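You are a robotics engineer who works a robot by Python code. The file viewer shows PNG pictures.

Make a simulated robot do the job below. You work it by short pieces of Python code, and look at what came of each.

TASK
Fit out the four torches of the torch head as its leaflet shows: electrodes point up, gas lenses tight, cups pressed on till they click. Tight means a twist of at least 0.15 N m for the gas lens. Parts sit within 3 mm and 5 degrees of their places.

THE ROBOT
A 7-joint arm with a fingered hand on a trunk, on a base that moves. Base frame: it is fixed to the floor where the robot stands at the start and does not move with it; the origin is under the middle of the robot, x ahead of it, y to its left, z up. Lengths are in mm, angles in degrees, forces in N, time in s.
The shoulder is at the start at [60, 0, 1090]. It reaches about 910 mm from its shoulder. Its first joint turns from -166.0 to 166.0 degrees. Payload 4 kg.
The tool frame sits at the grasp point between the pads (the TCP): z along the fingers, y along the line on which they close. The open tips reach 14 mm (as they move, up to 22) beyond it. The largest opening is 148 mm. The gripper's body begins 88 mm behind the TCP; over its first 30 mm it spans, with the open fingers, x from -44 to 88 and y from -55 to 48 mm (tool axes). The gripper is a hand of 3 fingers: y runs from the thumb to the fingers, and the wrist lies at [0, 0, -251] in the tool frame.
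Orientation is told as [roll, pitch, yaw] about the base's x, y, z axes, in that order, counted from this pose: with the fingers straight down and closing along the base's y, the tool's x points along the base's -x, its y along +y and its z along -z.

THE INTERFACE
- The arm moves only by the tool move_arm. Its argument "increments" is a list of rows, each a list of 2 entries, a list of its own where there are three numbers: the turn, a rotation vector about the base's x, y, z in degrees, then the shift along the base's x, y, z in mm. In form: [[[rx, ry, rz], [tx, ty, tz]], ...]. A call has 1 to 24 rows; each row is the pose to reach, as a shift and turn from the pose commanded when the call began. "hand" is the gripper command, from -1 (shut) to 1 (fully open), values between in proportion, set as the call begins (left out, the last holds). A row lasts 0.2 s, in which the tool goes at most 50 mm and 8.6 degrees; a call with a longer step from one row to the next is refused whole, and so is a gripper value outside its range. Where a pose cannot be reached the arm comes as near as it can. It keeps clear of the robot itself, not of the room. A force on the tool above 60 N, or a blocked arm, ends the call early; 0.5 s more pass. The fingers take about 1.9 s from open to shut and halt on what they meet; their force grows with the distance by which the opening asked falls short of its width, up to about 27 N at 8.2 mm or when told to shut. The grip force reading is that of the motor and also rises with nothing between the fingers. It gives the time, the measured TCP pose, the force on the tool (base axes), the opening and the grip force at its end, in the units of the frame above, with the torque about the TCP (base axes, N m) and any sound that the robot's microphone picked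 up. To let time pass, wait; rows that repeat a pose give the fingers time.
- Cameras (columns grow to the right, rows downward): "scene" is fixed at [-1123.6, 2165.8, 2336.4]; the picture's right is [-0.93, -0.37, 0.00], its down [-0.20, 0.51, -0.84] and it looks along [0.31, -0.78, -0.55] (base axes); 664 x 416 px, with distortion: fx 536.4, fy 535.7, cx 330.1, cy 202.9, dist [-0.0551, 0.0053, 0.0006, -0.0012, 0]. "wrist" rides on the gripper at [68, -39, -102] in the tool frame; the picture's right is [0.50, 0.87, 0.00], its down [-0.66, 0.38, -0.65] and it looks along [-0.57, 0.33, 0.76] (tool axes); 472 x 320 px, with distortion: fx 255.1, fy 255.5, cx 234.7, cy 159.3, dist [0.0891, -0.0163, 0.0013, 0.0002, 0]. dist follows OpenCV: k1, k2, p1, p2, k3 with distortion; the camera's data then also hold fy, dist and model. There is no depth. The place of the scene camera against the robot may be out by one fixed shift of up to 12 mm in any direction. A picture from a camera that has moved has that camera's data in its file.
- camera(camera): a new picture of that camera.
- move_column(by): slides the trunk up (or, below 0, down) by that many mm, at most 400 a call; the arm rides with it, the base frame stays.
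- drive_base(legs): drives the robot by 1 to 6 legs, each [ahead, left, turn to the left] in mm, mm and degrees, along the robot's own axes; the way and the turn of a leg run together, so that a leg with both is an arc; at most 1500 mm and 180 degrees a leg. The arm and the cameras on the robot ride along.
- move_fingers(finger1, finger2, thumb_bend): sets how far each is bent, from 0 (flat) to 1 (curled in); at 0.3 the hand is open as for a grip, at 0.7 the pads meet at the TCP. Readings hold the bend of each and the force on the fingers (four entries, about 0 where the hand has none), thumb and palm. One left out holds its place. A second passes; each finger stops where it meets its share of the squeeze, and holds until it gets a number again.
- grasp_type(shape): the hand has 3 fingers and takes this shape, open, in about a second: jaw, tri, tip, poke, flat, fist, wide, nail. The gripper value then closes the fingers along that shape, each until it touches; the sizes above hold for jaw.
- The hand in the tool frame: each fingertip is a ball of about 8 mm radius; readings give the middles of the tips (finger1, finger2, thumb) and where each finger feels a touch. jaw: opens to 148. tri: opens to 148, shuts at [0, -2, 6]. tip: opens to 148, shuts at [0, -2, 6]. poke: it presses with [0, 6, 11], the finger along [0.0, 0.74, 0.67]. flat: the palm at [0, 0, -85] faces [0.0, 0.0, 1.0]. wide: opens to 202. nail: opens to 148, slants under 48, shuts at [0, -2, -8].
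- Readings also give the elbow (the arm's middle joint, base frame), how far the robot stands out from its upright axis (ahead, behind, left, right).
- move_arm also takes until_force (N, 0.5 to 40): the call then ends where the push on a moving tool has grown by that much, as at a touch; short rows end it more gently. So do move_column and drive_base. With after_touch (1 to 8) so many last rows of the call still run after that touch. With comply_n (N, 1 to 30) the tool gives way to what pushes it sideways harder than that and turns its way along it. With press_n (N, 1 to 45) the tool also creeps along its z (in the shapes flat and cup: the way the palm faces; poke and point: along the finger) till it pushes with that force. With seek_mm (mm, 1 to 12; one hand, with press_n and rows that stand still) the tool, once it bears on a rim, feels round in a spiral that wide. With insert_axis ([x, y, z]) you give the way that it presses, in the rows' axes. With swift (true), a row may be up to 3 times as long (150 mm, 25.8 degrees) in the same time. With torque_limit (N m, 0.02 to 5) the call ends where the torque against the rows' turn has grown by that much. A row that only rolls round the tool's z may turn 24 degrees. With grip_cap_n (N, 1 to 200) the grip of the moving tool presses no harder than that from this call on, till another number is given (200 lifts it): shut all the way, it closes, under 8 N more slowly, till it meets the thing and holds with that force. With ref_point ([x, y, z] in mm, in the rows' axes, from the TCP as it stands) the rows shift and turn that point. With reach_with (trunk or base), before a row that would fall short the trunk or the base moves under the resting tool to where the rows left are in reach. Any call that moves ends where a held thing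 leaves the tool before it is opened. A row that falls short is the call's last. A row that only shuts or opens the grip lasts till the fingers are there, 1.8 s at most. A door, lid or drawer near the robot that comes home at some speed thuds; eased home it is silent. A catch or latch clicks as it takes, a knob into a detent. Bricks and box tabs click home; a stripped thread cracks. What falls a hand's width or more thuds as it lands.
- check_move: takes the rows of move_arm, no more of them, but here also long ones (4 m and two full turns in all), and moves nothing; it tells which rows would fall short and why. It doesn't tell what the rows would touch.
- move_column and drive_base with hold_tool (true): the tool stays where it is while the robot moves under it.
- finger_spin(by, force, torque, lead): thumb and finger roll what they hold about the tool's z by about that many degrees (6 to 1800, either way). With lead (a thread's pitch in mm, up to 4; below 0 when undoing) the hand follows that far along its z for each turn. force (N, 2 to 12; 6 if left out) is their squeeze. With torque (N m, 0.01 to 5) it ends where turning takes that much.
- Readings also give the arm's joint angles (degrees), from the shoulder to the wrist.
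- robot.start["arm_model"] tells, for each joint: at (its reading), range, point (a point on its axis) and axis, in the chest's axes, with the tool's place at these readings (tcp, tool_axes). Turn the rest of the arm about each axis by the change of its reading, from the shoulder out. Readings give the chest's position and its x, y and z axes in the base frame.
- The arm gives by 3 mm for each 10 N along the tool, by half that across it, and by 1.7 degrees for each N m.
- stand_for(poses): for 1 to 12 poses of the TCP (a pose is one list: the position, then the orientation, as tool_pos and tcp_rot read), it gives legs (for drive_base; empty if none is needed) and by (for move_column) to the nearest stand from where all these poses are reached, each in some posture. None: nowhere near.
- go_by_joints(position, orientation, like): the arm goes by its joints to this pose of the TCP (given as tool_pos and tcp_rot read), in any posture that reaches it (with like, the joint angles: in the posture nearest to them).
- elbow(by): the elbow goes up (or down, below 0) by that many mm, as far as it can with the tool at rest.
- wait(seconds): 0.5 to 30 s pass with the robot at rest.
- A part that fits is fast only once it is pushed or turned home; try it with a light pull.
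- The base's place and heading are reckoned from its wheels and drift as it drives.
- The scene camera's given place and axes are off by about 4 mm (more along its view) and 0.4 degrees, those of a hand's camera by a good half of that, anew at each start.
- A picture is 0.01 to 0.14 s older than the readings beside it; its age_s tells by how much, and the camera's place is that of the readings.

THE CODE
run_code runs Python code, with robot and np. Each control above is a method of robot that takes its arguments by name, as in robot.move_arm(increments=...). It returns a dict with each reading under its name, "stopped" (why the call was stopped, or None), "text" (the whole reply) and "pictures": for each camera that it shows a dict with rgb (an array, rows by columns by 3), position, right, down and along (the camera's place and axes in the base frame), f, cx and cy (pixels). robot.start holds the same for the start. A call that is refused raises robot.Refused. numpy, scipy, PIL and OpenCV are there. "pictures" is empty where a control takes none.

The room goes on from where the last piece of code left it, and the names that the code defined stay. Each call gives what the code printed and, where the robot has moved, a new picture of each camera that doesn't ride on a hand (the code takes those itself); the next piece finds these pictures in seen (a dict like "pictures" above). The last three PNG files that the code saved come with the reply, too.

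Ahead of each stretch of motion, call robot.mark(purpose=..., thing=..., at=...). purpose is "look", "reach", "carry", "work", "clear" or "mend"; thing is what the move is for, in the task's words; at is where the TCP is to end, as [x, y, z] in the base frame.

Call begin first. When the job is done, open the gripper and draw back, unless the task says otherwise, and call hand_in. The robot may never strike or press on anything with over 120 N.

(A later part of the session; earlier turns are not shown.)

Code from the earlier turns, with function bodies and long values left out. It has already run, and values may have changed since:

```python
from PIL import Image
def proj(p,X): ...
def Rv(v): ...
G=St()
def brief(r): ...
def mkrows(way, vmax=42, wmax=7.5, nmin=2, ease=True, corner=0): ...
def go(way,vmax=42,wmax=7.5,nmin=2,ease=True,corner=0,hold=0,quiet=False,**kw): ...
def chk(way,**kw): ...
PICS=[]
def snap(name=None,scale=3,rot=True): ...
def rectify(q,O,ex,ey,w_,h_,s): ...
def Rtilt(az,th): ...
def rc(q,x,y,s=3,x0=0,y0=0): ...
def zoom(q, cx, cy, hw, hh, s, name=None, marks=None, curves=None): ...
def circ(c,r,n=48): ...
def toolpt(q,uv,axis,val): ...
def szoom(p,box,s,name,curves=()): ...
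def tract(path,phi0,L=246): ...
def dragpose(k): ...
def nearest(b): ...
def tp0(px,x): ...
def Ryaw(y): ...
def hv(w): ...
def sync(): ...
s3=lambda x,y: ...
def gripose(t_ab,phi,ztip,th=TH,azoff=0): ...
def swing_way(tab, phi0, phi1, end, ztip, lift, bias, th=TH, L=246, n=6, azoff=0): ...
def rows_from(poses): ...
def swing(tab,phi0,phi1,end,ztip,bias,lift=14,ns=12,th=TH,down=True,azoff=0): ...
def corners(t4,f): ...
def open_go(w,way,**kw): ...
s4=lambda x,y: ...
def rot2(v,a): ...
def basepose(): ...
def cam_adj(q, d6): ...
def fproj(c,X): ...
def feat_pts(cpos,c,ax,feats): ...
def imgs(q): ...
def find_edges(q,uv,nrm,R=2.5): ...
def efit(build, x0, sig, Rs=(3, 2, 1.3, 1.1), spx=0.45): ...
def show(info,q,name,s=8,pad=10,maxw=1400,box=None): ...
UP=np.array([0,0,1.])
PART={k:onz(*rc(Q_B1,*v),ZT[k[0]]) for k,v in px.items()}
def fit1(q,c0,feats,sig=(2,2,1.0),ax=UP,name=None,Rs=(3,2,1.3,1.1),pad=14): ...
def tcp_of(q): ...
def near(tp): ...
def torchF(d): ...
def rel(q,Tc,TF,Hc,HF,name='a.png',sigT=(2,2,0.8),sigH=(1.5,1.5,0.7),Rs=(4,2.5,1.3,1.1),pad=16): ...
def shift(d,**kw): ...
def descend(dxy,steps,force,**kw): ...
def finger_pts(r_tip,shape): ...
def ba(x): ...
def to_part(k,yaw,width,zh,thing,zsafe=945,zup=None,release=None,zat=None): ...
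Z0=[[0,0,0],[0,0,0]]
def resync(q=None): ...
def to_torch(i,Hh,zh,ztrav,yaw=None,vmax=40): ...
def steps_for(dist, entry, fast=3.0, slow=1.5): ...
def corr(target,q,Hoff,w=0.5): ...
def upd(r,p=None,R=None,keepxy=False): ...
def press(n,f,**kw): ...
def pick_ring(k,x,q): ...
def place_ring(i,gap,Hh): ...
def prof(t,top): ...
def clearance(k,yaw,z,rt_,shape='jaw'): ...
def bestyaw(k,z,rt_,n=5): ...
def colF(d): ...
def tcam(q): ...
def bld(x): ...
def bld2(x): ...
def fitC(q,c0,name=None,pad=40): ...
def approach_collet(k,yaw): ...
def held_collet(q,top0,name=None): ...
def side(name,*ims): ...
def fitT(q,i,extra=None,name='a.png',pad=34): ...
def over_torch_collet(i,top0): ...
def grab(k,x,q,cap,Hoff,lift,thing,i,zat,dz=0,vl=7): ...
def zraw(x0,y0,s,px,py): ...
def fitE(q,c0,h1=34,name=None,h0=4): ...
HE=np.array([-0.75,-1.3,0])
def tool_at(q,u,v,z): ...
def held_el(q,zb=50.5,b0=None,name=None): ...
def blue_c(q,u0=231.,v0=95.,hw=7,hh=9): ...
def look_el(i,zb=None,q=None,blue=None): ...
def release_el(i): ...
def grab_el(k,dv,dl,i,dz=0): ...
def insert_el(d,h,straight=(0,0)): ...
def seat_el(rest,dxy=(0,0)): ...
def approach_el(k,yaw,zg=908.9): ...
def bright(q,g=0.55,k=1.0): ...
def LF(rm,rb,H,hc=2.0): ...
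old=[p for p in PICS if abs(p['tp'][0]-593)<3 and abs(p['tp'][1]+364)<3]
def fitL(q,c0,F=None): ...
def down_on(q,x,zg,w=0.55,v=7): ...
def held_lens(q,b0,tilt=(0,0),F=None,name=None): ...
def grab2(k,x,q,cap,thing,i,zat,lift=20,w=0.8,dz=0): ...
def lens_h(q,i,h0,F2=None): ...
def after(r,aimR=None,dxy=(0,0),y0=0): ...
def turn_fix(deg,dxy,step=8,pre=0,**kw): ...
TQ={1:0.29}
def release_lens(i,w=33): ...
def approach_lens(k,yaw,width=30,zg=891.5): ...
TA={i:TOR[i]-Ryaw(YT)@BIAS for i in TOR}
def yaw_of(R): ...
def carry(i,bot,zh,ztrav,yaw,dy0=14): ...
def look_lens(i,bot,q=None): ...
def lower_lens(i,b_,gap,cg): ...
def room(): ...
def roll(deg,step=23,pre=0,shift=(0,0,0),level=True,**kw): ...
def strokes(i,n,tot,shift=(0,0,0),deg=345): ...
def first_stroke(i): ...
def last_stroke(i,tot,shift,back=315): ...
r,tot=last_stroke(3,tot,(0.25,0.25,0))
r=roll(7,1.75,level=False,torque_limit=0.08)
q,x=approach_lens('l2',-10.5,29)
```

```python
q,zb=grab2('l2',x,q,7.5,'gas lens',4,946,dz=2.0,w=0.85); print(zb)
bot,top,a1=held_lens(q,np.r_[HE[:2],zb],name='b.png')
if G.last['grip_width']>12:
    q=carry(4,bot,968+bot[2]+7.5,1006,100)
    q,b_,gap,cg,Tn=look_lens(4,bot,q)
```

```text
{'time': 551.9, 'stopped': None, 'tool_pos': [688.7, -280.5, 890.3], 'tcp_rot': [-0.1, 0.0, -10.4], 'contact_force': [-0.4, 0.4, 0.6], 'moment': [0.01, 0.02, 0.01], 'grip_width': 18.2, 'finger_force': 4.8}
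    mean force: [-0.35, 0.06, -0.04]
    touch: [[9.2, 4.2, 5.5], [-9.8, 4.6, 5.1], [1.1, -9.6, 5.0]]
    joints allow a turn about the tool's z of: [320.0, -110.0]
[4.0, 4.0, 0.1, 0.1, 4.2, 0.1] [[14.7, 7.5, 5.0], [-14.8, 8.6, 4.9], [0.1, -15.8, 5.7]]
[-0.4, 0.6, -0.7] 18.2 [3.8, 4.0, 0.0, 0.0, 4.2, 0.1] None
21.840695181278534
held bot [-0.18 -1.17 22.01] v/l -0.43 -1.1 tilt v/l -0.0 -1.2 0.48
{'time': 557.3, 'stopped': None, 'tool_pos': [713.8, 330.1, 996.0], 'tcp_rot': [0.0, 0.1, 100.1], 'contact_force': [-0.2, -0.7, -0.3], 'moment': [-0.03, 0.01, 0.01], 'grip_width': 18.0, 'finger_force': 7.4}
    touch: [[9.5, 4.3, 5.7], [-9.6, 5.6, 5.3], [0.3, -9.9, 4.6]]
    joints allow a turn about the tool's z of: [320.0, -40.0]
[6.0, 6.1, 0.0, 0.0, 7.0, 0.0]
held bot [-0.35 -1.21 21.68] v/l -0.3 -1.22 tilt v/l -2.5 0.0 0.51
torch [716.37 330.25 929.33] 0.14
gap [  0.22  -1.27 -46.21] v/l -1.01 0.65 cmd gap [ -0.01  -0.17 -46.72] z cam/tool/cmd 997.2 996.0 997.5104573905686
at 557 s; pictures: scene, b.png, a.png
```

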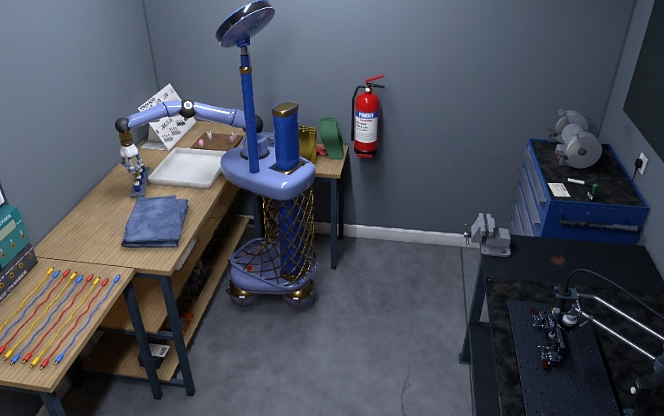

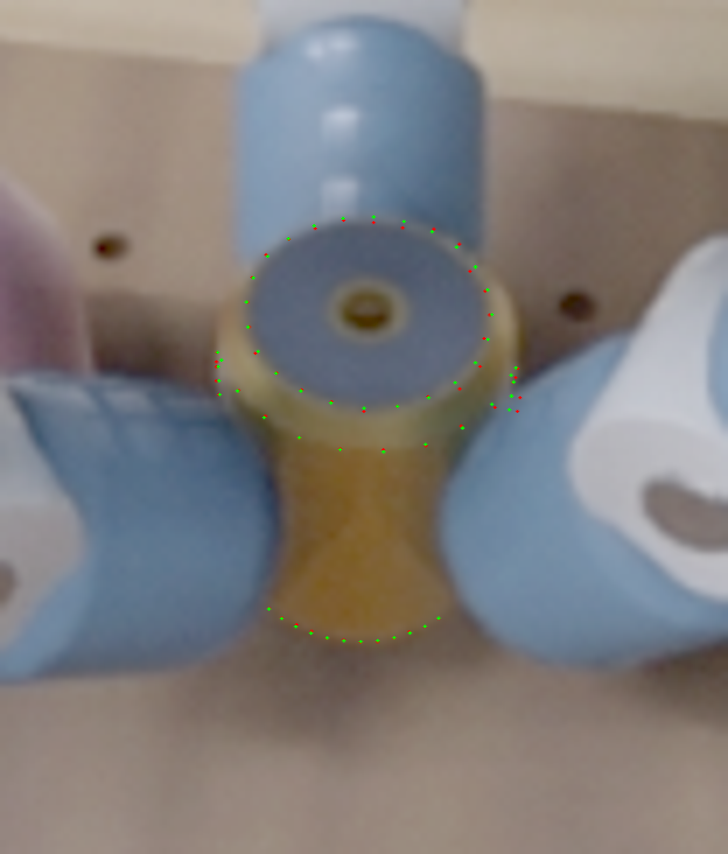

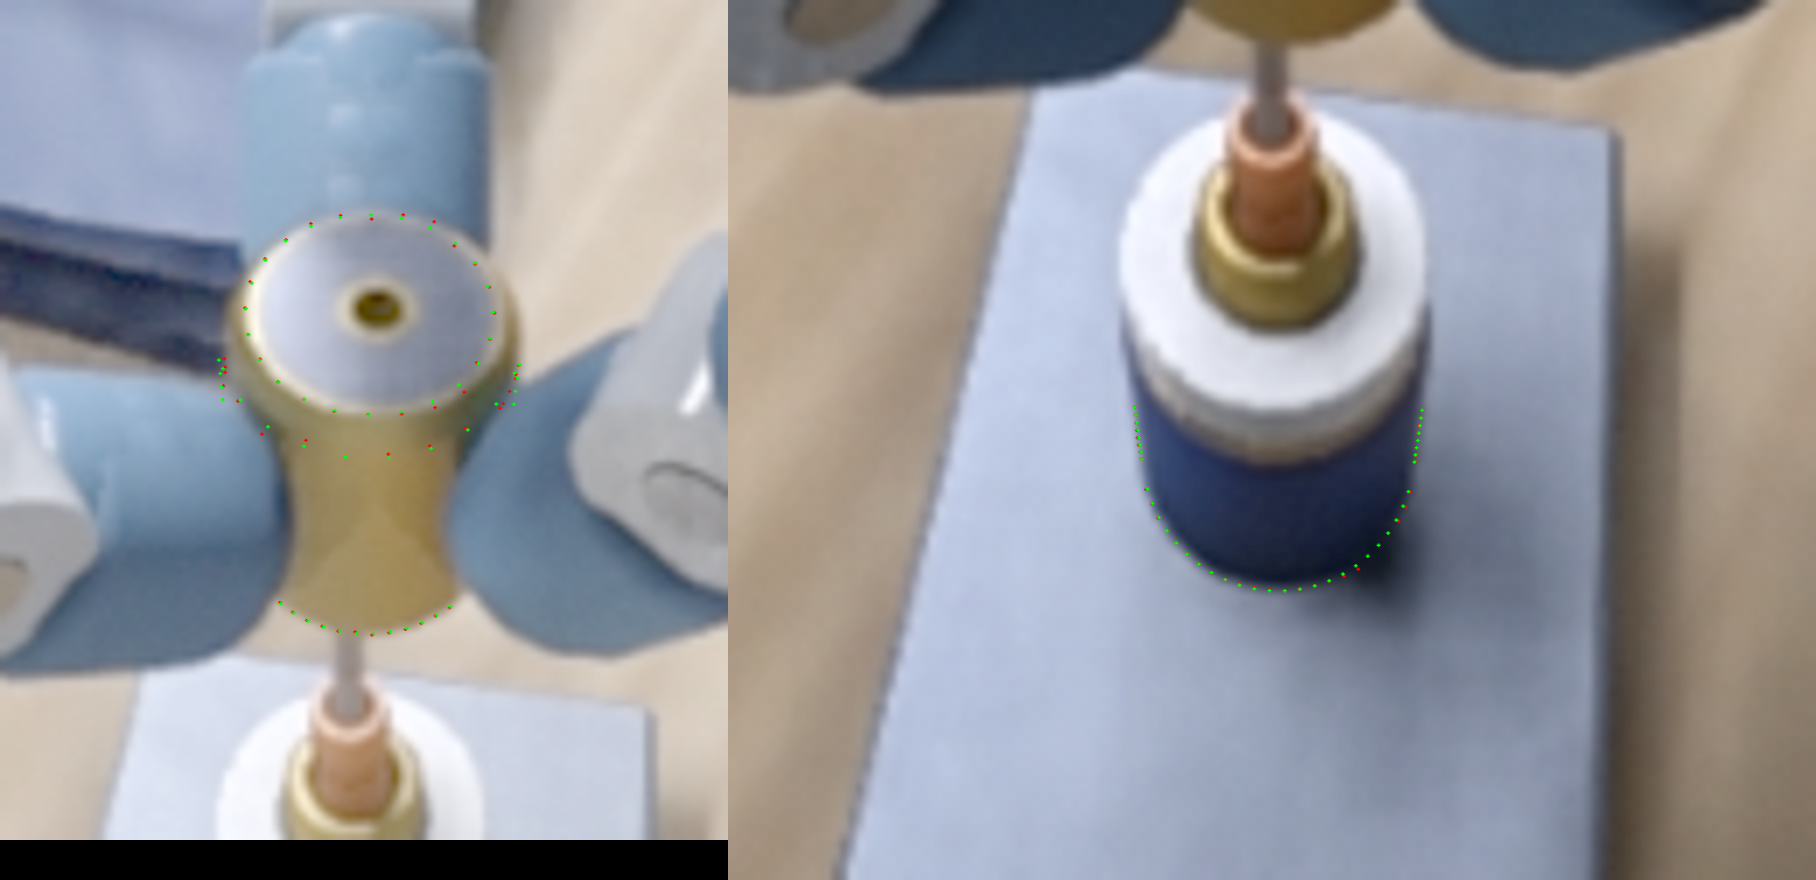

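```python
r,b_,gap,cg=lower_lens(4,b_,gap,cg)
if r['stopped'] and 4.3<gap[2]<7.5:
    r,tot=first_stroke(4)
```

```text
{'time': 559.0, 'stopped': None, 'tool_pos': [714.2, 331.0, 976.5], 'tcp_rot': [-0.1, 0.0, 100.1], 'contact_force': [0.4, -0.5, -1.4], 'moment': [-0.01, -0.01, 0.01], 'grip_width': 18.0, 'finger_force': 7.3}
    touch: [[9.0, 4.6, 5.4], [-9.0, 5.0, 4.1], [0.6, -9.2, 5.3]]
    joints allow a turn about the tool's z of: [330.0, -40.0]
held bot [-0.37 -1.18 21.55] v/l -0.27 -1.21 tilt v/l -2.5 -0.2 0.63
torch [716.61 328.73 929.56] 0.17
gap [  0.84  -2.51 -25.95] v/l -2.42 1.01 cmd gap [ -0.11   0.64 -24.64] z cam/tool/cmd 977.1 976.5 975.30045495052
at 559 s; pictures: scene, a.png
```

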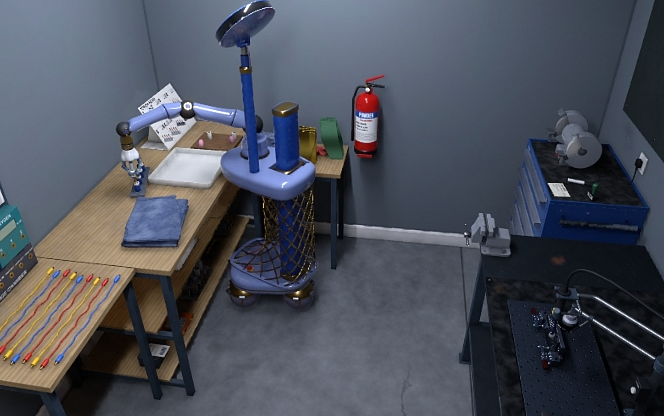

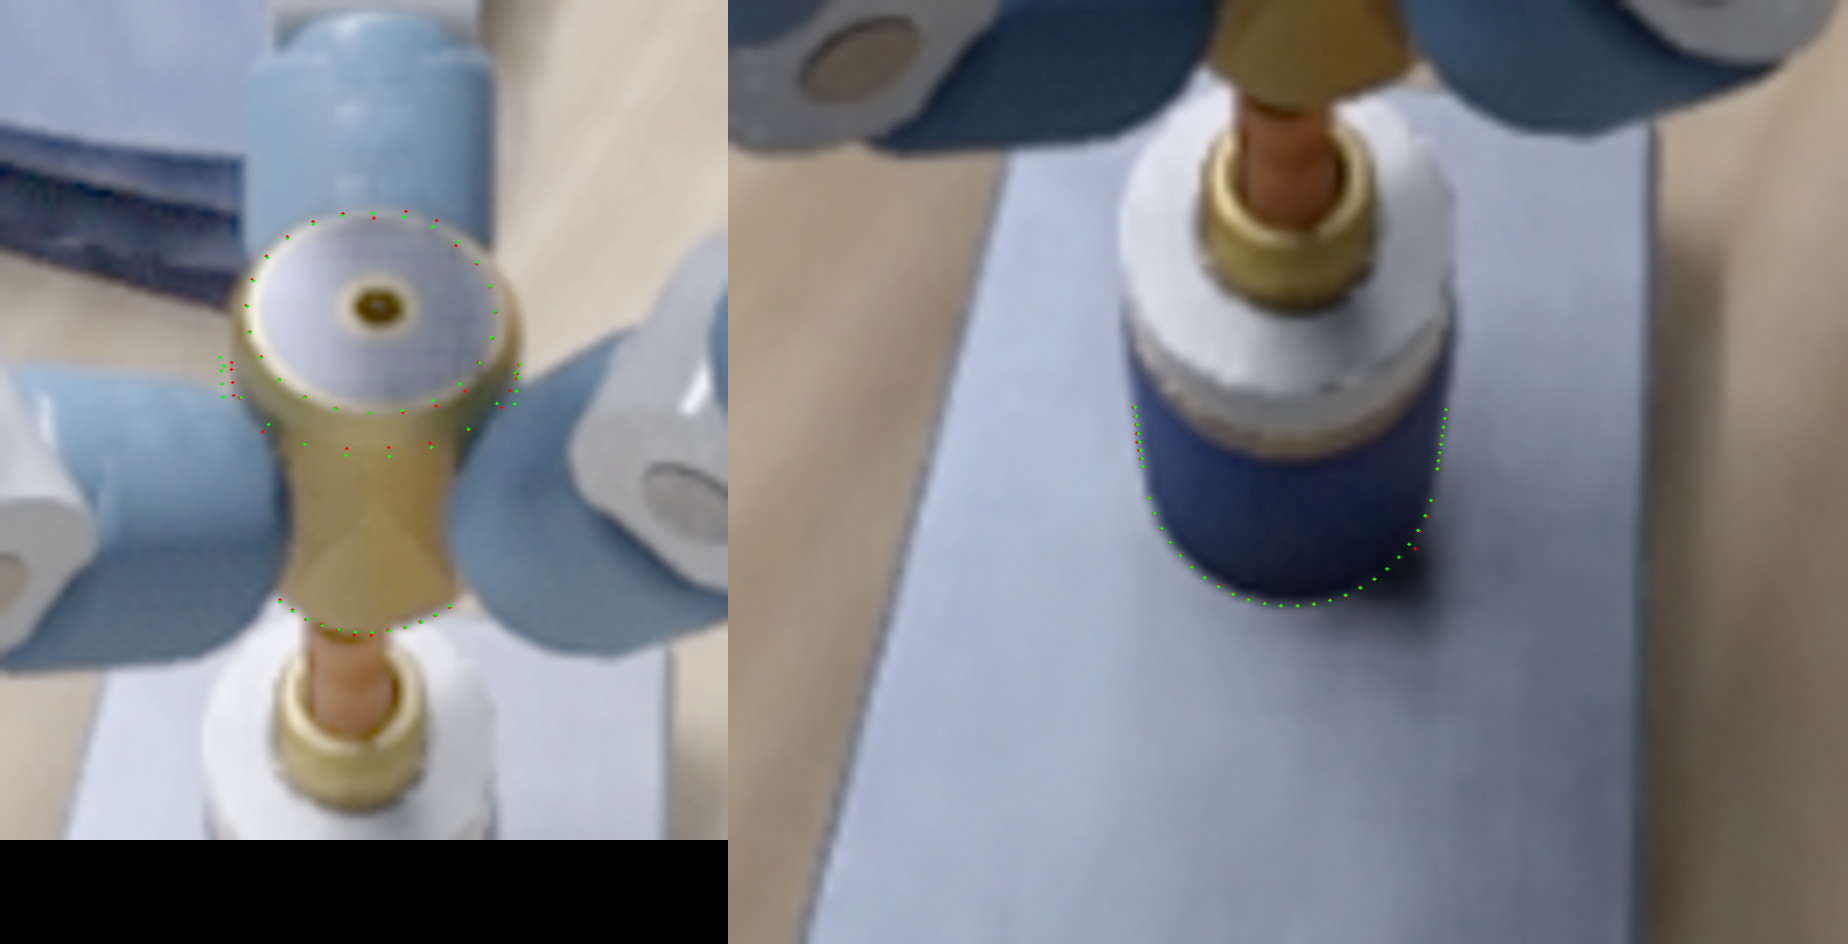

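```python
q=PICS[-1]; tc,Rq=tcp_of(q); Tn=np.array([716.61,328.73,929.3])
cur=[circ(Tn,7),circ(Tn+[0,0,-10],14.0),circ(Tn+[0,0,-10],7.5),circ(tc+Rq@b_,10.3),circ(Tn+[0,0,14],3.4)]
u=proj(q,Tn)[0]; a=zoom(q,u[0],u[1],30,36,14,curves=cur)[0]
q2=[p for p in PICS if abs(p['tp'][0]-790.9)<0.05 and abs(p['tp'][2]-974.2)<0.05][0]; T2=np.array([791.67,204.13,929.3]); u=proj(q2,T2)[0]
a2=zoom(q2,u[0],u[1],30,36,14,curves=[circ(T2,7),circ(T2+[0,0,-10],14.0),circ(T2+[0,0,-10],7.5),circ(T2+[0,0,14],3.4)])[0]
side('a.png',a,a2)
```

```text
at 559 s; pictures: a.png
```

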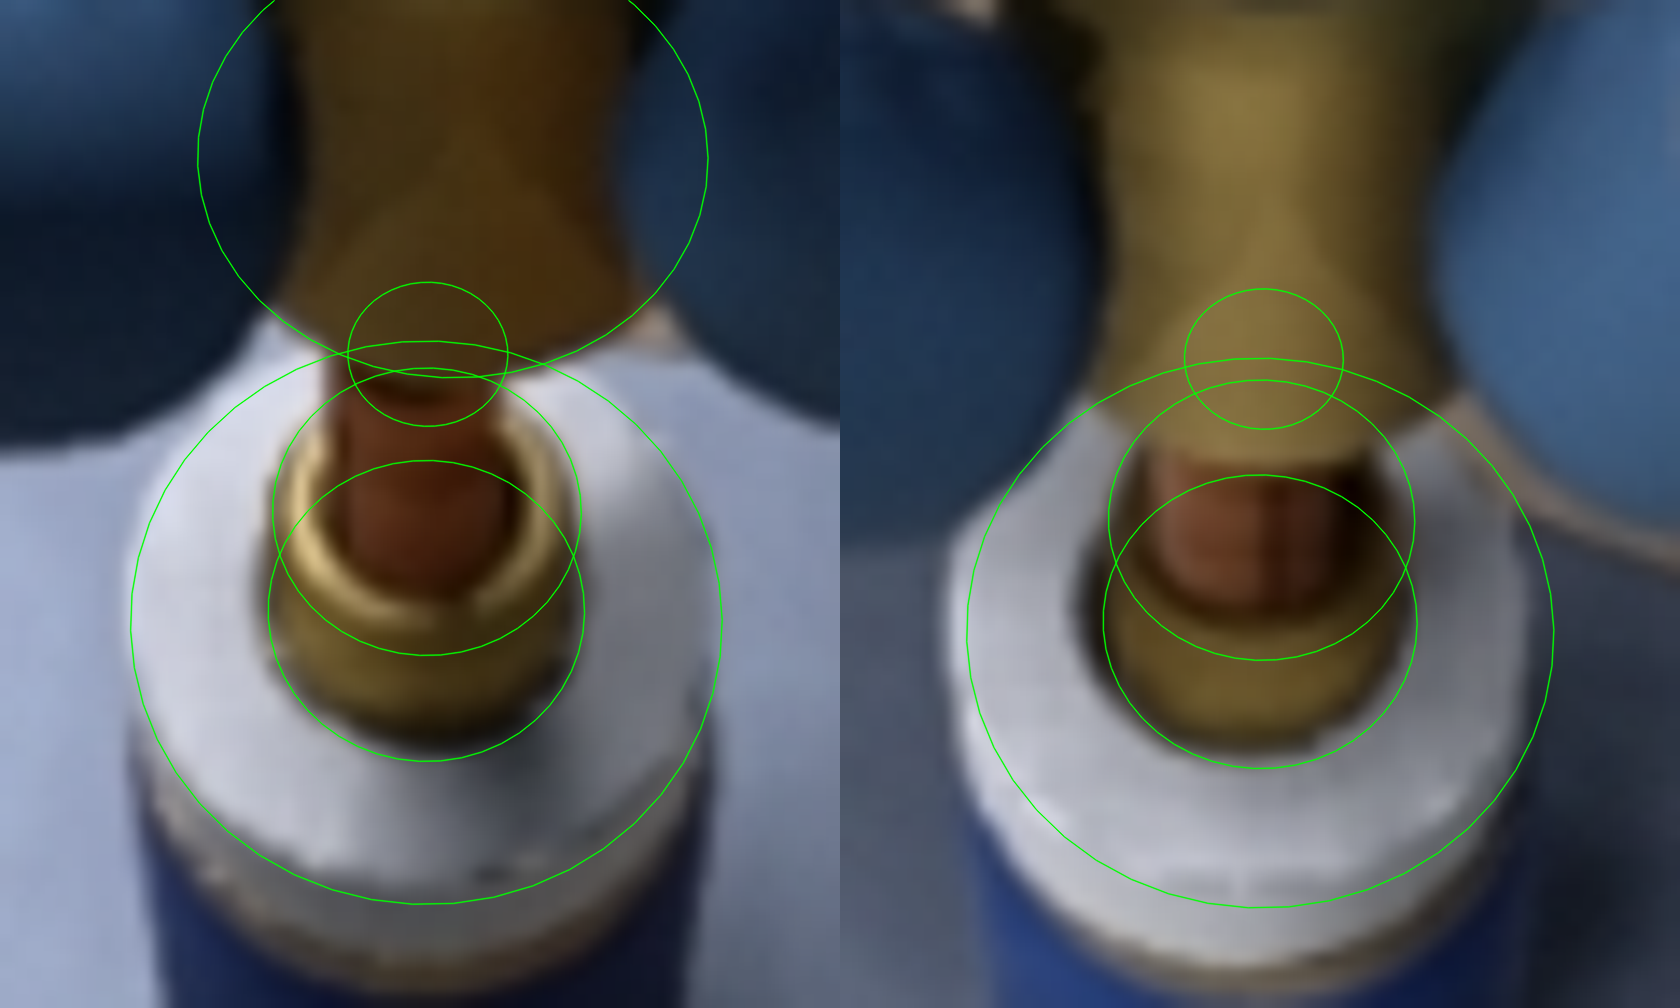

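```python
r=descend([0.55,-1.4],[1.2,2,2,1.5],2.5)
q,b_,gap,cg,Tn=look_lens(4,b_)
if np.linalg.norm(gap[:2])<1.8:
    h=-gap[2]; r=descend(0.6*gap[:2],[1.0,1.5,1.8,1.8,2,2.2,2.5,2.5]+[(h-15.5)/2]*2,3.0)
    q,b_,gap,cg,Tn=look_lens(4,b_)
    if not r['stopped'] and np.linalg.norm(gap[:2])<1.8:
        r=descend(0.7*gap[:2],[0.7,1.2,1.3]+[1.1]*8,3.0)
        q,b_,gap,cg,Tn=look_lens(4,b_)
        if r['stopped'] and 4.3<gap[2]<7.5: r,tot=first_stroke(4)
```

```text
{'time': 560.2, 'stopped': None, 'tool_pos': [715.9, 327.6, 968.9], 'tcp_rot': [-0.1, 0.0, 100.1], 'contact_force': [0.5, -0.2, -0.2], 'moment': [-0.01, 0.01, 0.01], 'grip_width': 18.0, 'finger_force': 7.3}
    touch: [[8.8, 4.5, 5.1], [-9.5, 4.4, 5.0], [0.3, -9.3, 5.4]]
    joints allow a turn about the tool's z of: [330.0, -40.0]
held bot [ 0.09 -1.06 21.45] v/l -0.61 -0.87 tilt v/l -2.1 -0.9 0.73
torch [716.67 328.18 929.66] 0.17
gap [ -0.34   0.47 -18.7 ] v/l 0.6 -0.0 cmd gap [ -0.61   2.52 -18.04] z cam/tool/cmd 969.8 968.9 968.60045495052
{'time': 562.5, 'stopped': None, 'tool_pos': [715.8, 329.1, 949.3], 'tcp_rot': [-0.1, 0.1, 100.1], 'contact_force': [-0.1, 0.4, -0.8], 'moment': [-0.01, -0.02, 0.01], 'grip_width': 18.0, 'finger_force': 7.0}
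    touch: [[9.3, 3.3, 4.6], [-9.4, 4.7, 4.8], [0.6, -9.9, 4.7]]
    joints allow a turn about the tool's z of: [330.0, -40.0]
held bot [ 0.39 -1.09 21.38] v/l -0.88 -0.75 tilt v/l -1.8 -1.2 0.59
torch [716.78 329.72 929.25] 0.13
gap [-0.34  0.37  1.59] v/l 0.51 0.02 cmd gap [-0.49  2.53  0.39] z cam/tool/cmd 949.0 949.3 950.1024093522232
{'time': 564.1, 'stopped': "stopped in row 5: the force on the tool changed by as much as was asked; the commanded pose now lies on the row's line, as far along as the tool got", 'tool_pos': [715.5, 328.5, 946.6], 'tcp_rot': [-0.1, 0.1, 100.0], 'contact_force': [0.6, -3.2, -1.0], 'moment': [-0.03, 0.0, -0.01], 'grip_width': 17.9, 'finger_force': 7.3}
    touch: [[9.5, 4.6, 6.1], [-9.1, 4.9, 5.0], [0.4, -8.5, 4.7]]
    joints allow a turn about the tool's z of: [330.0, -40.0]
    stopped in row 5: the force on the tool changed by as much as was asked; the commanded pose now lies on the row's line, as far along as the tool got
held bot [ 1.03 -1.48 20.97] v/l -1.64 -0.76 tilt v/l -1.6 0.6 0.68
torch [715.91 327.78 929.32] 0.11
gap [-0.37  1.04  2.93] v/l 1.03 -0.39 cmd gap [-0.75  2.83  3.48] z cam/tool/cmd 947.3 946.6 946.6
at 564 s; pictures: scene, a.png
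```

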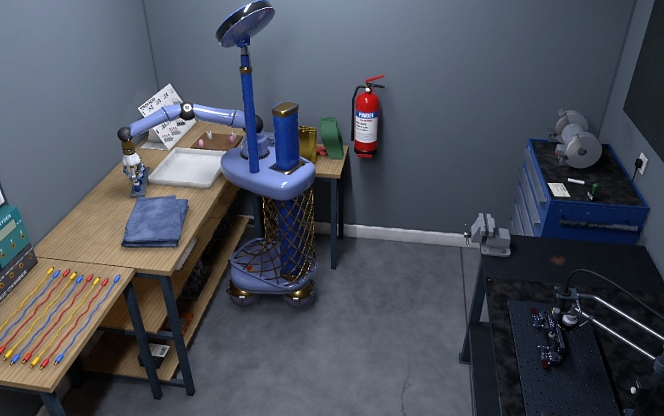

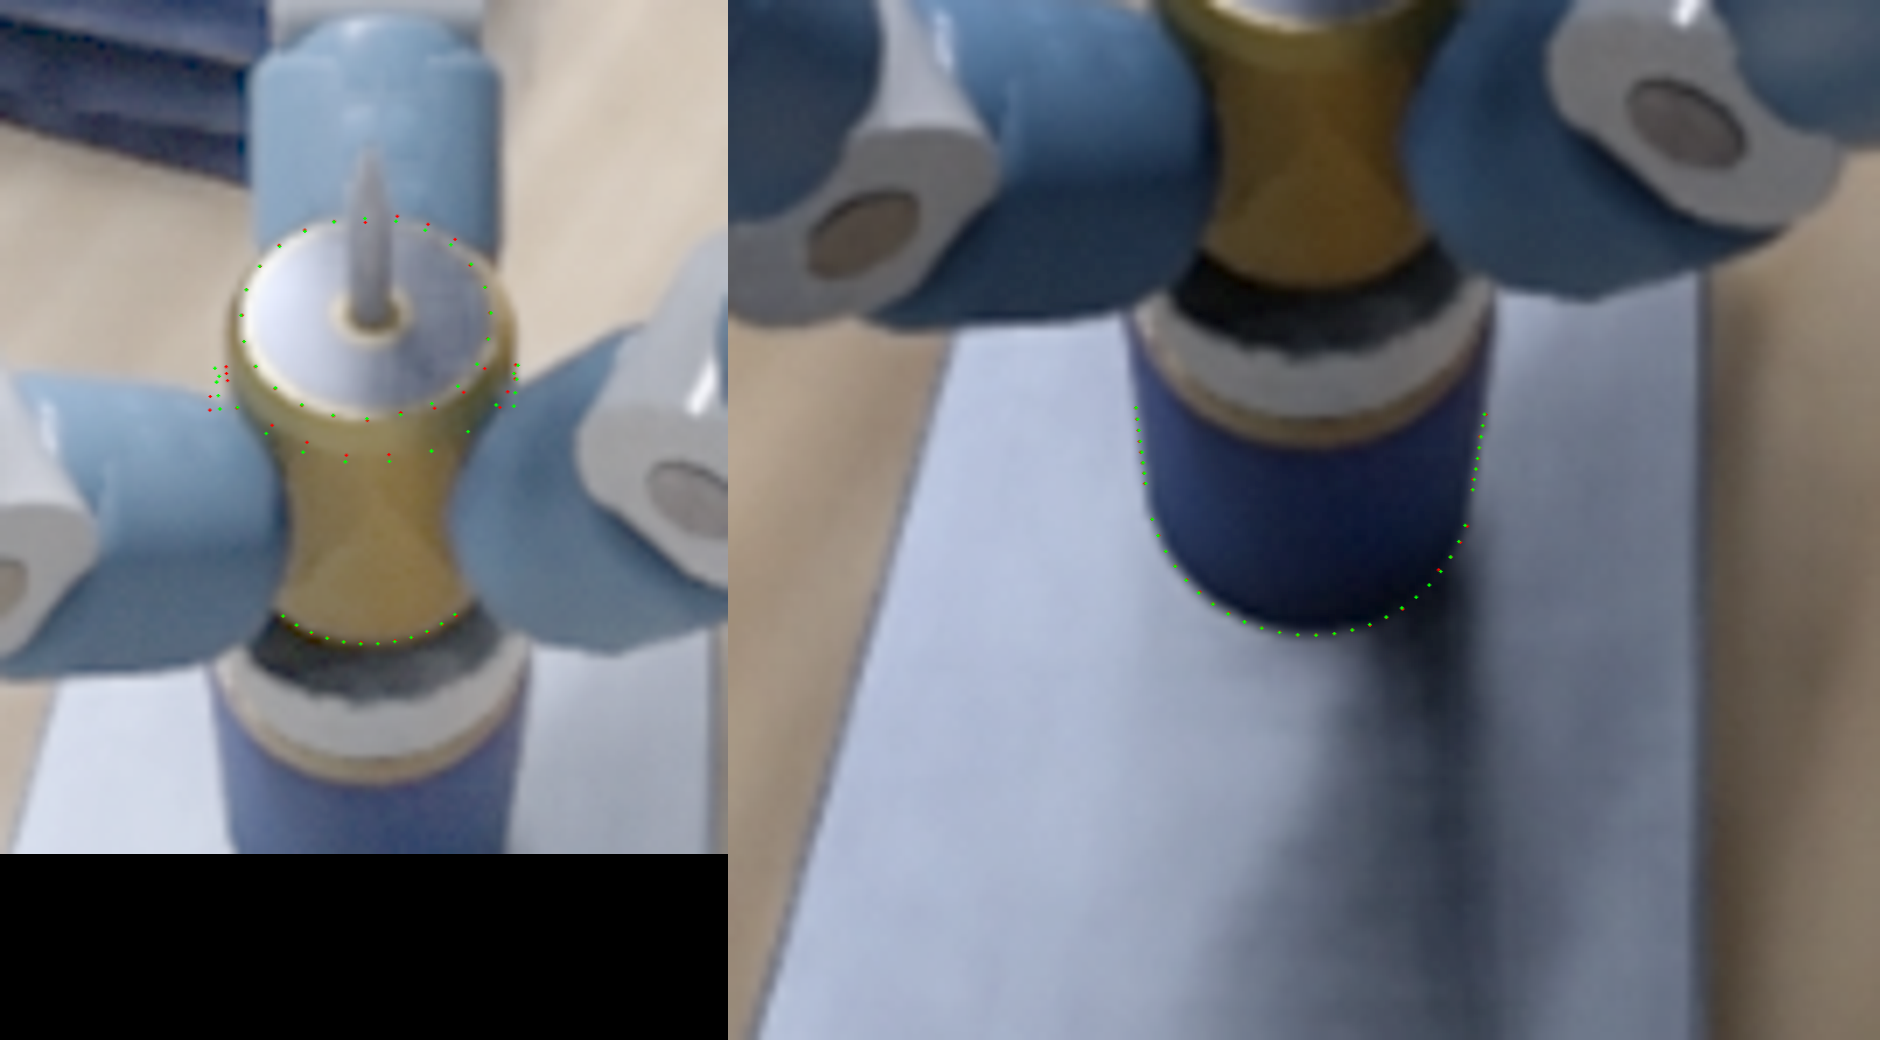

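```python
h,a=lens_h(q,4,-5)
robot.mark(purpose='work',thing='gas lens',at=[round(TA[4][0]),round(TA[4][1]),941])
deg=room()[0]-15
r=roll(deg,22,pre=1,shift=(0.1,-0.5,0),level=False,press_n=2.5,torque_limit=0.12,grip_cap_n=9); tot=deg
q=snap(); h,a=lens_h(q,4,-6); Image.fromarray(a).save('b.png'); print(room(),tot)
```

```text
torch [715.74 327.98 929.09] 0.13
lens bottom rel stud top -5.59 +- 0.31 [715.75 327.99 929.12] 0.5
t 567.8 pos [715.3, 331.2, 945.1] [-0.1, -0.2, 144.6] F [1.8, -0.6, 1.8] M [-0.01, -0.01, 0.06] w 18.0 [8.6, 5.5, 0.0, 0.0, 8.0, 0.1] j7 161.9 None []
torch [713.35 328.44 929.1 ] 0.23
lens bottom rel stud top -6.28 +- 0.31 [713.73 328.41 930.1 ] 0.57
(10.0, -360.0) 315.0
at 568 s; pictures: scene, b.png
```

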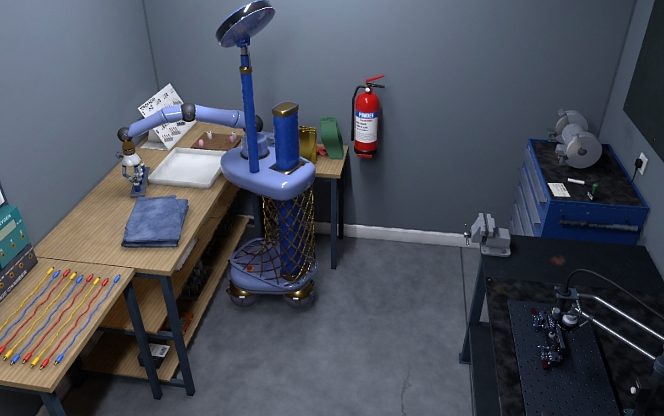

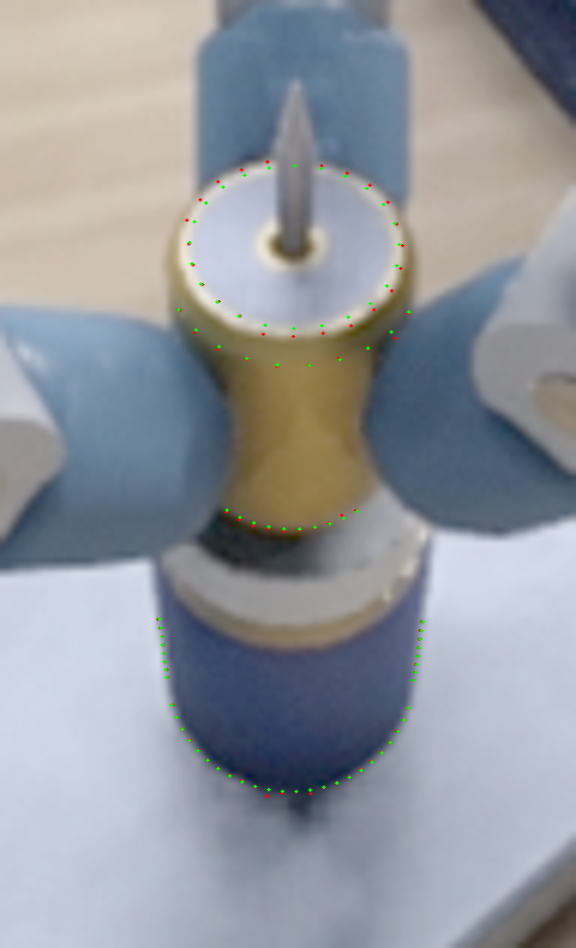

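```python
r,tot=strokes(4,3,tot,shift=(0.2,0.0,0))
```

```text
t 572.1 pos [715.0, 331.6, 944.6] [0.0, 0.1, 130.5] F [0.3, -1.1, 0.2] M [0.03, 0.0, -0.01] w 24.8 [0.0, 0.0, 0.0, 0.1, 0.0, 0.0] j7 -163.6 None []
t 575.9 pos [713.2, 328.2, 942.5] [0.0, 0.0, 144.6] F [-0.4, -2.9, -1.0] M [0.01, 0.04, 0.03] w 15.4 [9.2, 8.2, 0.0, 0.0, 10.6, 0.0] j7 162.2 None []
torch [715.37 329.66 928.81] 0.17
lens bottom rel stud top -7.31 +- 0.31 [715.68 329.67 929.62] 0.48
total 660.0 (10.0, -360.0)
t 580.5 pos [715.0, 330.3, 943.9] [0.1, 0.1, 130.2] F [0.2, 0.3, -0.3] M [-0.04, 0.05, 0.03] w 23.7 [0.1, 0.0, 0.0, 0.0, 0.0, 0.0] j7 -163.2 None []
t 584.3 pos [713.0, 330.6, 942.9] [0.0, -0.1, 144.9] F [-0.9, 1.7, 0.5] M [0.05, 0.02, 0.02] w 14.9 [10.1, 8.1, 0.0, 0.0, 10.6, 0.0] j7 161.0 None []
torch [715.09 330.   928.92] 0.13
lens bottom rel stud top -8.29 +- 0.3 [715.42 330.03 929.81] 0.46
total 1005.0 (10.0, -360.0)
t 588.6 pos [712.5, 328.8, 942.3] [0.2, 0.3, 130.3] F [-0.1, 0.7, 0.0] M [0.05, 0.04, -0.02] w 26.7 [0.0, 0.0, 0.0, 0.1, 0.1, 0.0] j7 -163.3 None []
t 592.5 pos [713.5, 328.0, 941.9] [0.3, 0.1, 145.0] F [0.2, -3.3, 0.0] M [-0.04, -0.01, 0.02] w 17.7 [7.9, 8.6, 0.0, 0.0, 8.3, 0.0] j7 161.7 None []
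torch [714.05 329.47 929.22] 0.13
lens bottom rel stud top -9.23 +- 0.3 [714.33 329.42 930.01] 0.47
total 1350.0 (10.0, -360.0)
at 592 s; pictures: scene, a.png
```

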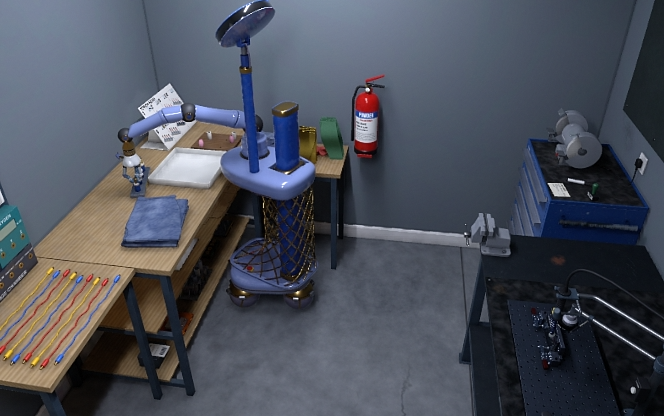

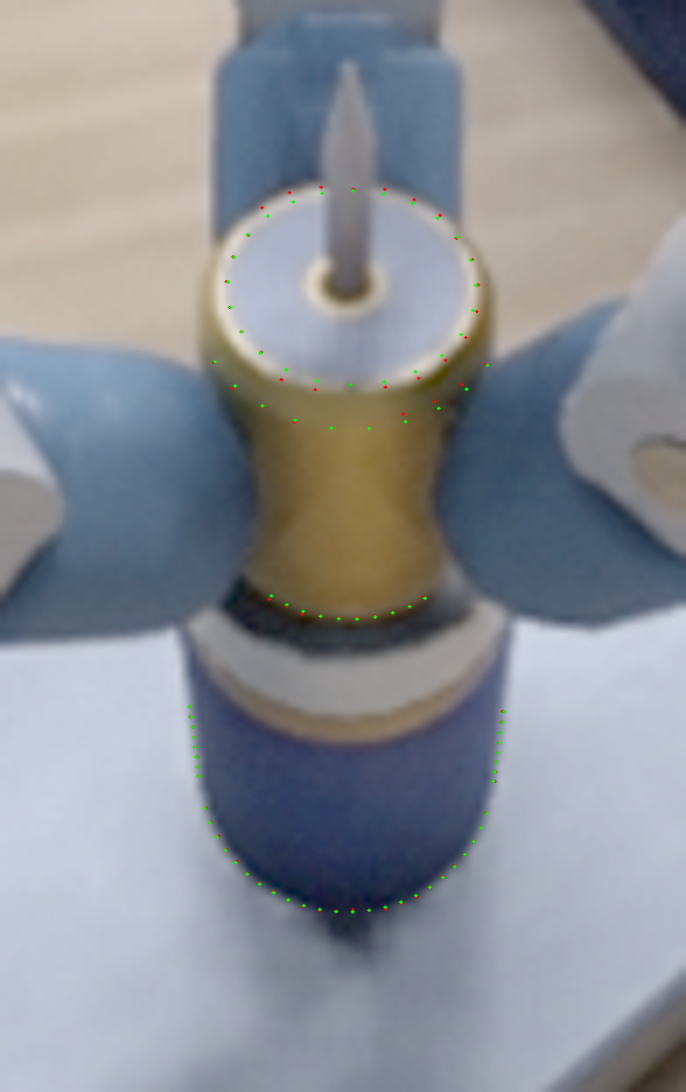

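```python
def last_stroke(i,tot,shift,back,until=1450,lim=0.23):
    r=roll(-back,23.2,pre=1,shift=shift,hand=hv(25)); y0=r['tcp_rot'][2]
    fast=until-tot; n=int(np.ceil(fast/23)); m=23-n
    ang=np.r_[np.arange(1,n+1)*fast/n, fast+np.cumsum(np.r_[12,9,[6]*(m-2)])]
    rows=[Z0]+[[[0,0,-round(float(a),2)],[0,0,0]] for a in ang]
    r=robot.move_arm(increments=rows,hand=-1,grip_cap_n=200,torque_limit=lim); after(r,Rv(np.array([0,0,-ang[-1]]))@G.R)
    tot+=(y0-r['tcp_rot'][2])%360; print('total',tot,room(),r['fingertips']); return r,tot
r,tot=last_stroke(4,tot,(0.0,-0.4,-0.5),270)
```

```text
t 596.1 pos [715.2, 327.4, 941.8] [0.2, -0.2, 55.2] F [0.4, 0.1, 0.0] M [0.03, 0.02, 0.02] w 25.3 [0.1, 0.0, 0.0, 0.0, 0.1, 0.1] j7 -91.3 None []
t 601.5 pos [716.1, 324.7, 939.8] [0.2, 0.0, -134.4] F [0.4, -2.1, -0.7] M [-0.01, 0.01, 0.22] w 17.6 [23.1, 25.2, 0.1, 0.0, 29.5, 0.0] j7 86.7 stopped in row 20: the torque grew by the amount asked; the commanded pose is now the measured one []
total 1539.6 (100.0, -270.0) [[12.9, 5.5, 5.3], [-10.5, 8.1, 4.1], [0.1, -15.6, 4.9]]
at 602 s; pictures: scene
```

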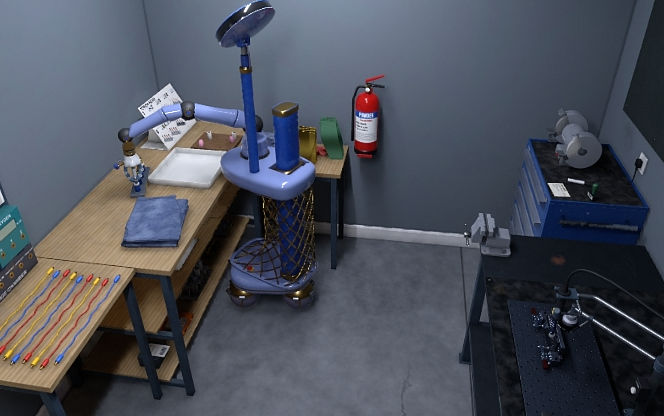

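```python
TQ[4]=0.22
release_lens(4,40)
for k in ('p2','w2'): bestyaw(k,896,(27.5,20),6)
print(clearance('p1',-90,896,(28,20)))
q=to_part('p1',-88,40,934,'pink cup',zsafe=960,zup=1000,zat=896)
c=PART['p1']; u=proj(q,c+[0,0,-20])[0]; print(c,G.p,tcp_of(q)[0])
zoom(bright(q,.7),u[0],u[1],48,58,9,'a.png'); zoom(q,u[0],u[1],48,58,9,'c.png',curves=[circ(c,7.5),circ(c+[0,0,-15],14.5),circ(np.r_[c[:2],869.5],14.5)]);
```

```text
torch [712.34 328.96 929.78] 0.28
lens bottom rel stud top -9.34 +- 0.29 [712.49 329.02 930.07] 0.37
[-0.4, 0.7, -0.2] [-0.02, -0.02, 0.03]
p2 [(17.1, -48, 'w2'), (16.0, -45, 'w2'), (15.8, -51, 'w2'), (14.7, -42, 'w2'), (14.5, -54, 'w2'), (13.1, -39, 'w2')]
w2 [(17.2, -108, 'p2'), (16.1, -105, 'p2'), (15.9, -111, 'p2'), (14.7, -102, 'p2'), (14.5, -114, 'p2'), (13.1, -99, 'p2')]
(np.float64(43.61425888721033), 'w1')
{'time': 606.8, 'stopped': None, 'tool_pos': [689.6, -237.1, 936.2], 'tcp_rot': [0.0, 0.3, -87.7], 'contact_force': [-0.7, 0.8, 0.2], 'moment': [-0.03, -0.04, 0.02], 'grip_width': 40.1, 'finger_force': 0.1}
    joints allow a turn about the tool's z of: [240.0, -190.0]
[ 691.09 -239.83  910.88] [ 691.09 -239.83  934.  ] [ 687.69 -238.76  937.09]
at 607 s; pictures: scene, b.png, a.png, c.png
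```

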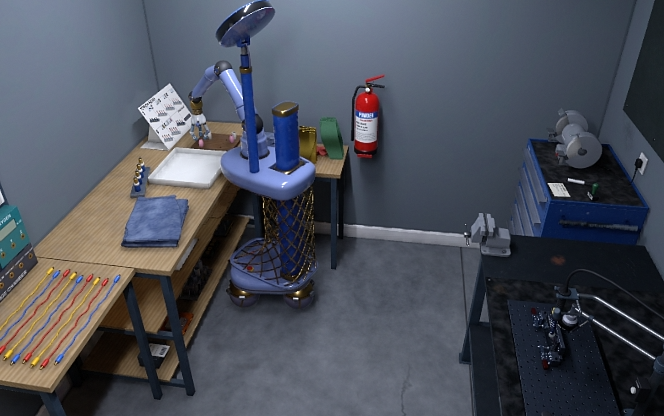

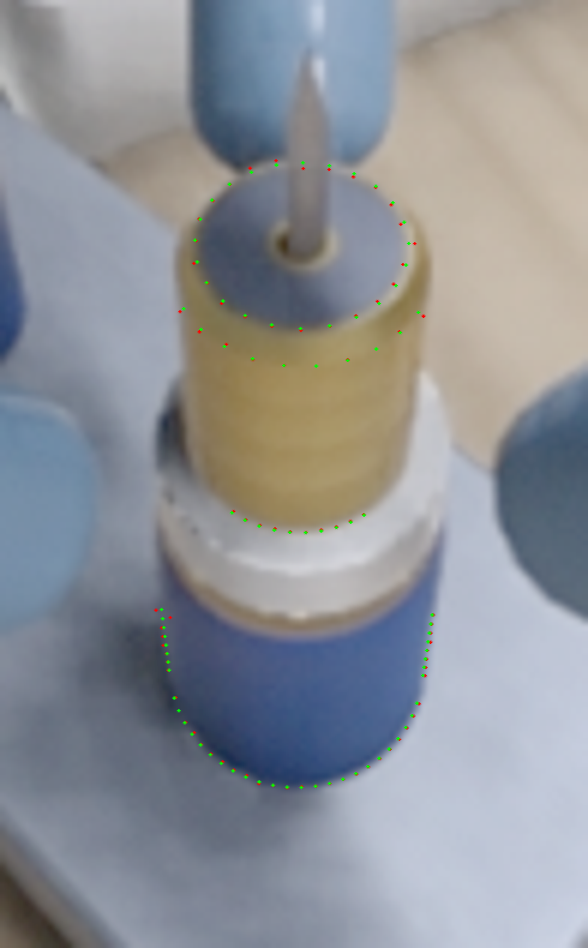

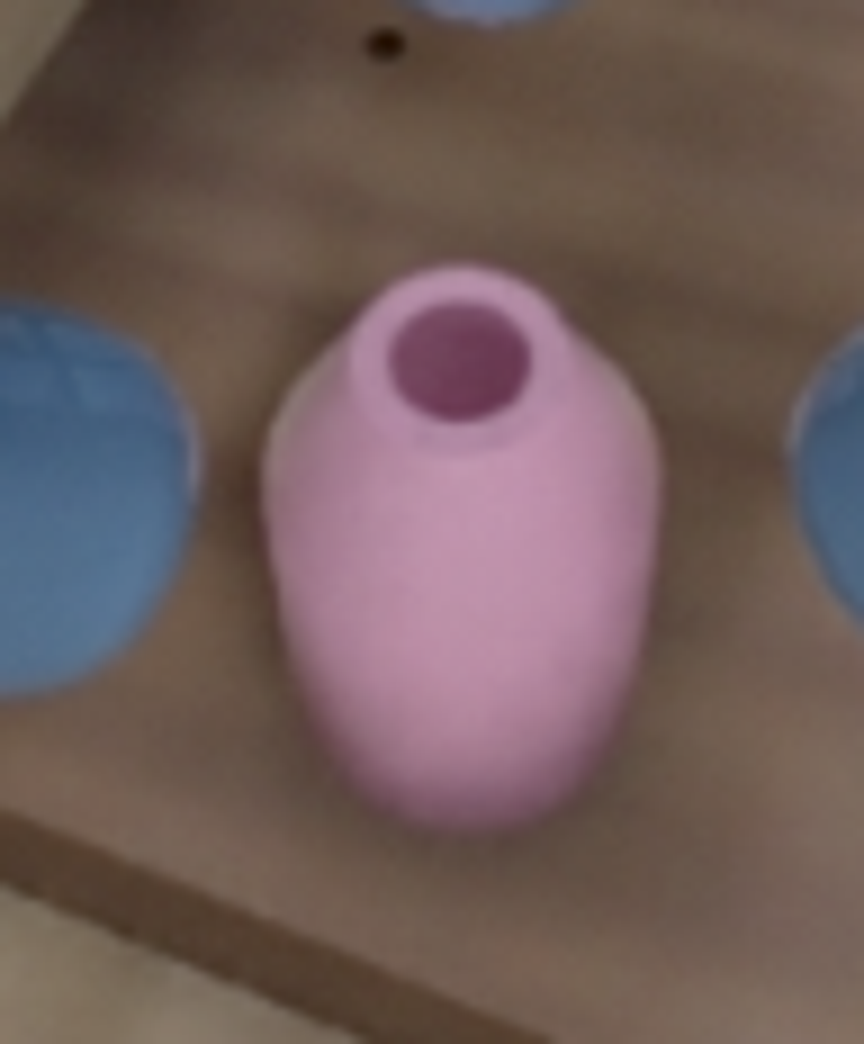

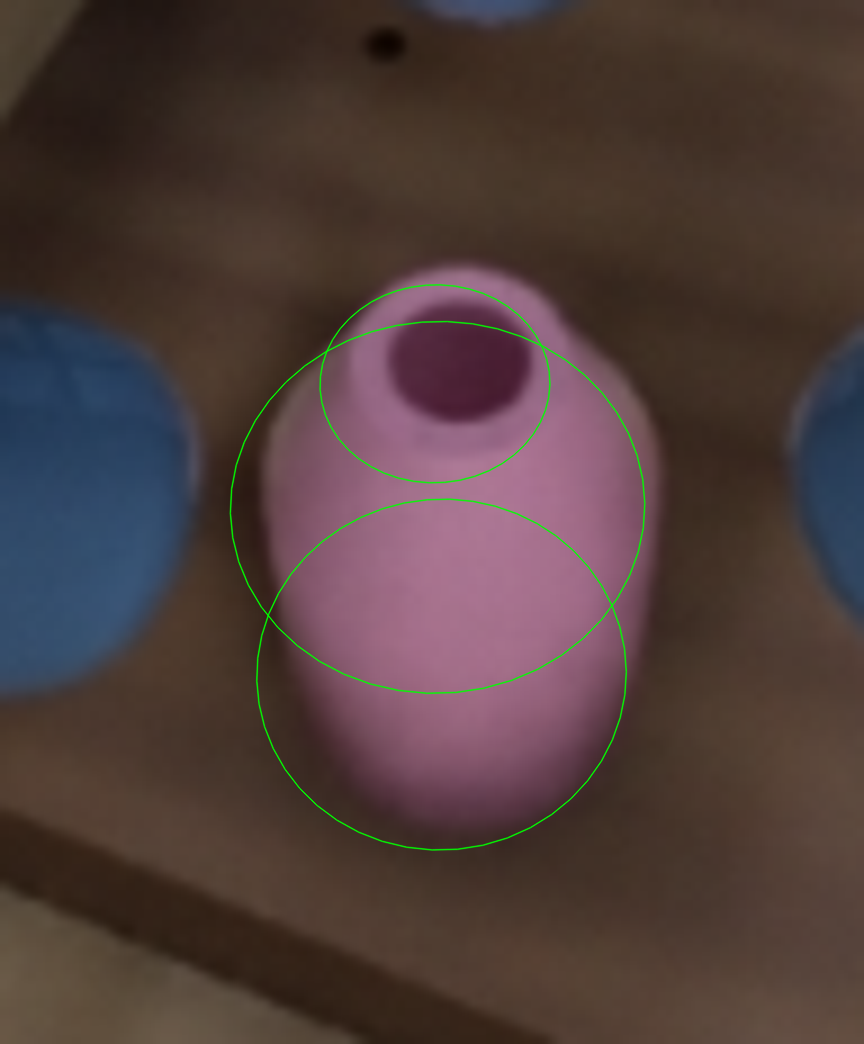

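```python
def PF(ri,ro,rb,H,r0): return [('c',ri,H,0,345,24),('c',ro,H,110,250,12),('s',rb,12,H-17,8),('c',r0,0,-45,45,14)]
qb=bright(q,.7); b=lambda x:[(qb,qb,np.r_[x[:2],869.5],UP,PF(*x[2:]))]
x,_,_=efit(b,np.r_[690.5,-242,4.7,7.1,13.8,41.5,13.5],(2,2,.5,.5,.5,1.5,.5),Rs=(5,3.5,2.5))
x,sd_,inf=efit(b,x,(2,2,.5,.5,.5,1.5,.5),Rs=(1.6,1.2)); print(x,sd_,inf['rms']); xp=x; a1=show(inf,qb,None,s=8)
ims=[a1]
for o in old:
    ob=bright(o,.7); b=lambda x:[(ob,ob,np.r_[x[:2],869.5],UP,PF(*x[2:]))]
    x,_,_=efit(b,np.r_[PART['w2'][:2],9.5,12,13.8,41.5,13.5],(2,2,.5,.5,.5,1.5,.5),Rs=(5,3.5,2.5))
    x,sd_,inf=efit(b,x,(2,2,.5,.5,.5,1.5,.5),Rs=(1.6,1.2)); print(x,sd_,inf['rms']); ims.append(show(inf,ob,None,s=8))
side('a.png',*ims)
```

```text
[ 689.92 -241.14    4.58    7.34   13.76   42.98   13.17] [0.24 0.37 0.06 0.12 0.1  0.69 0.4 ] 0.3060077383183618
[ 556.25 -397.67   10.36   10.54   13.37   42.71   14.24] [0.23 0.48 0.12 0.17 0.11 0.47 0.44] 0.5678325092519633
[ 558.05 -398.05   10.6    10.71   15.53   41.89   13.76] [0.22 0.46 0.12 0.19 0.1  0.36 0.46] 0.665502791915387
at 607 s; pictures: a.png
```

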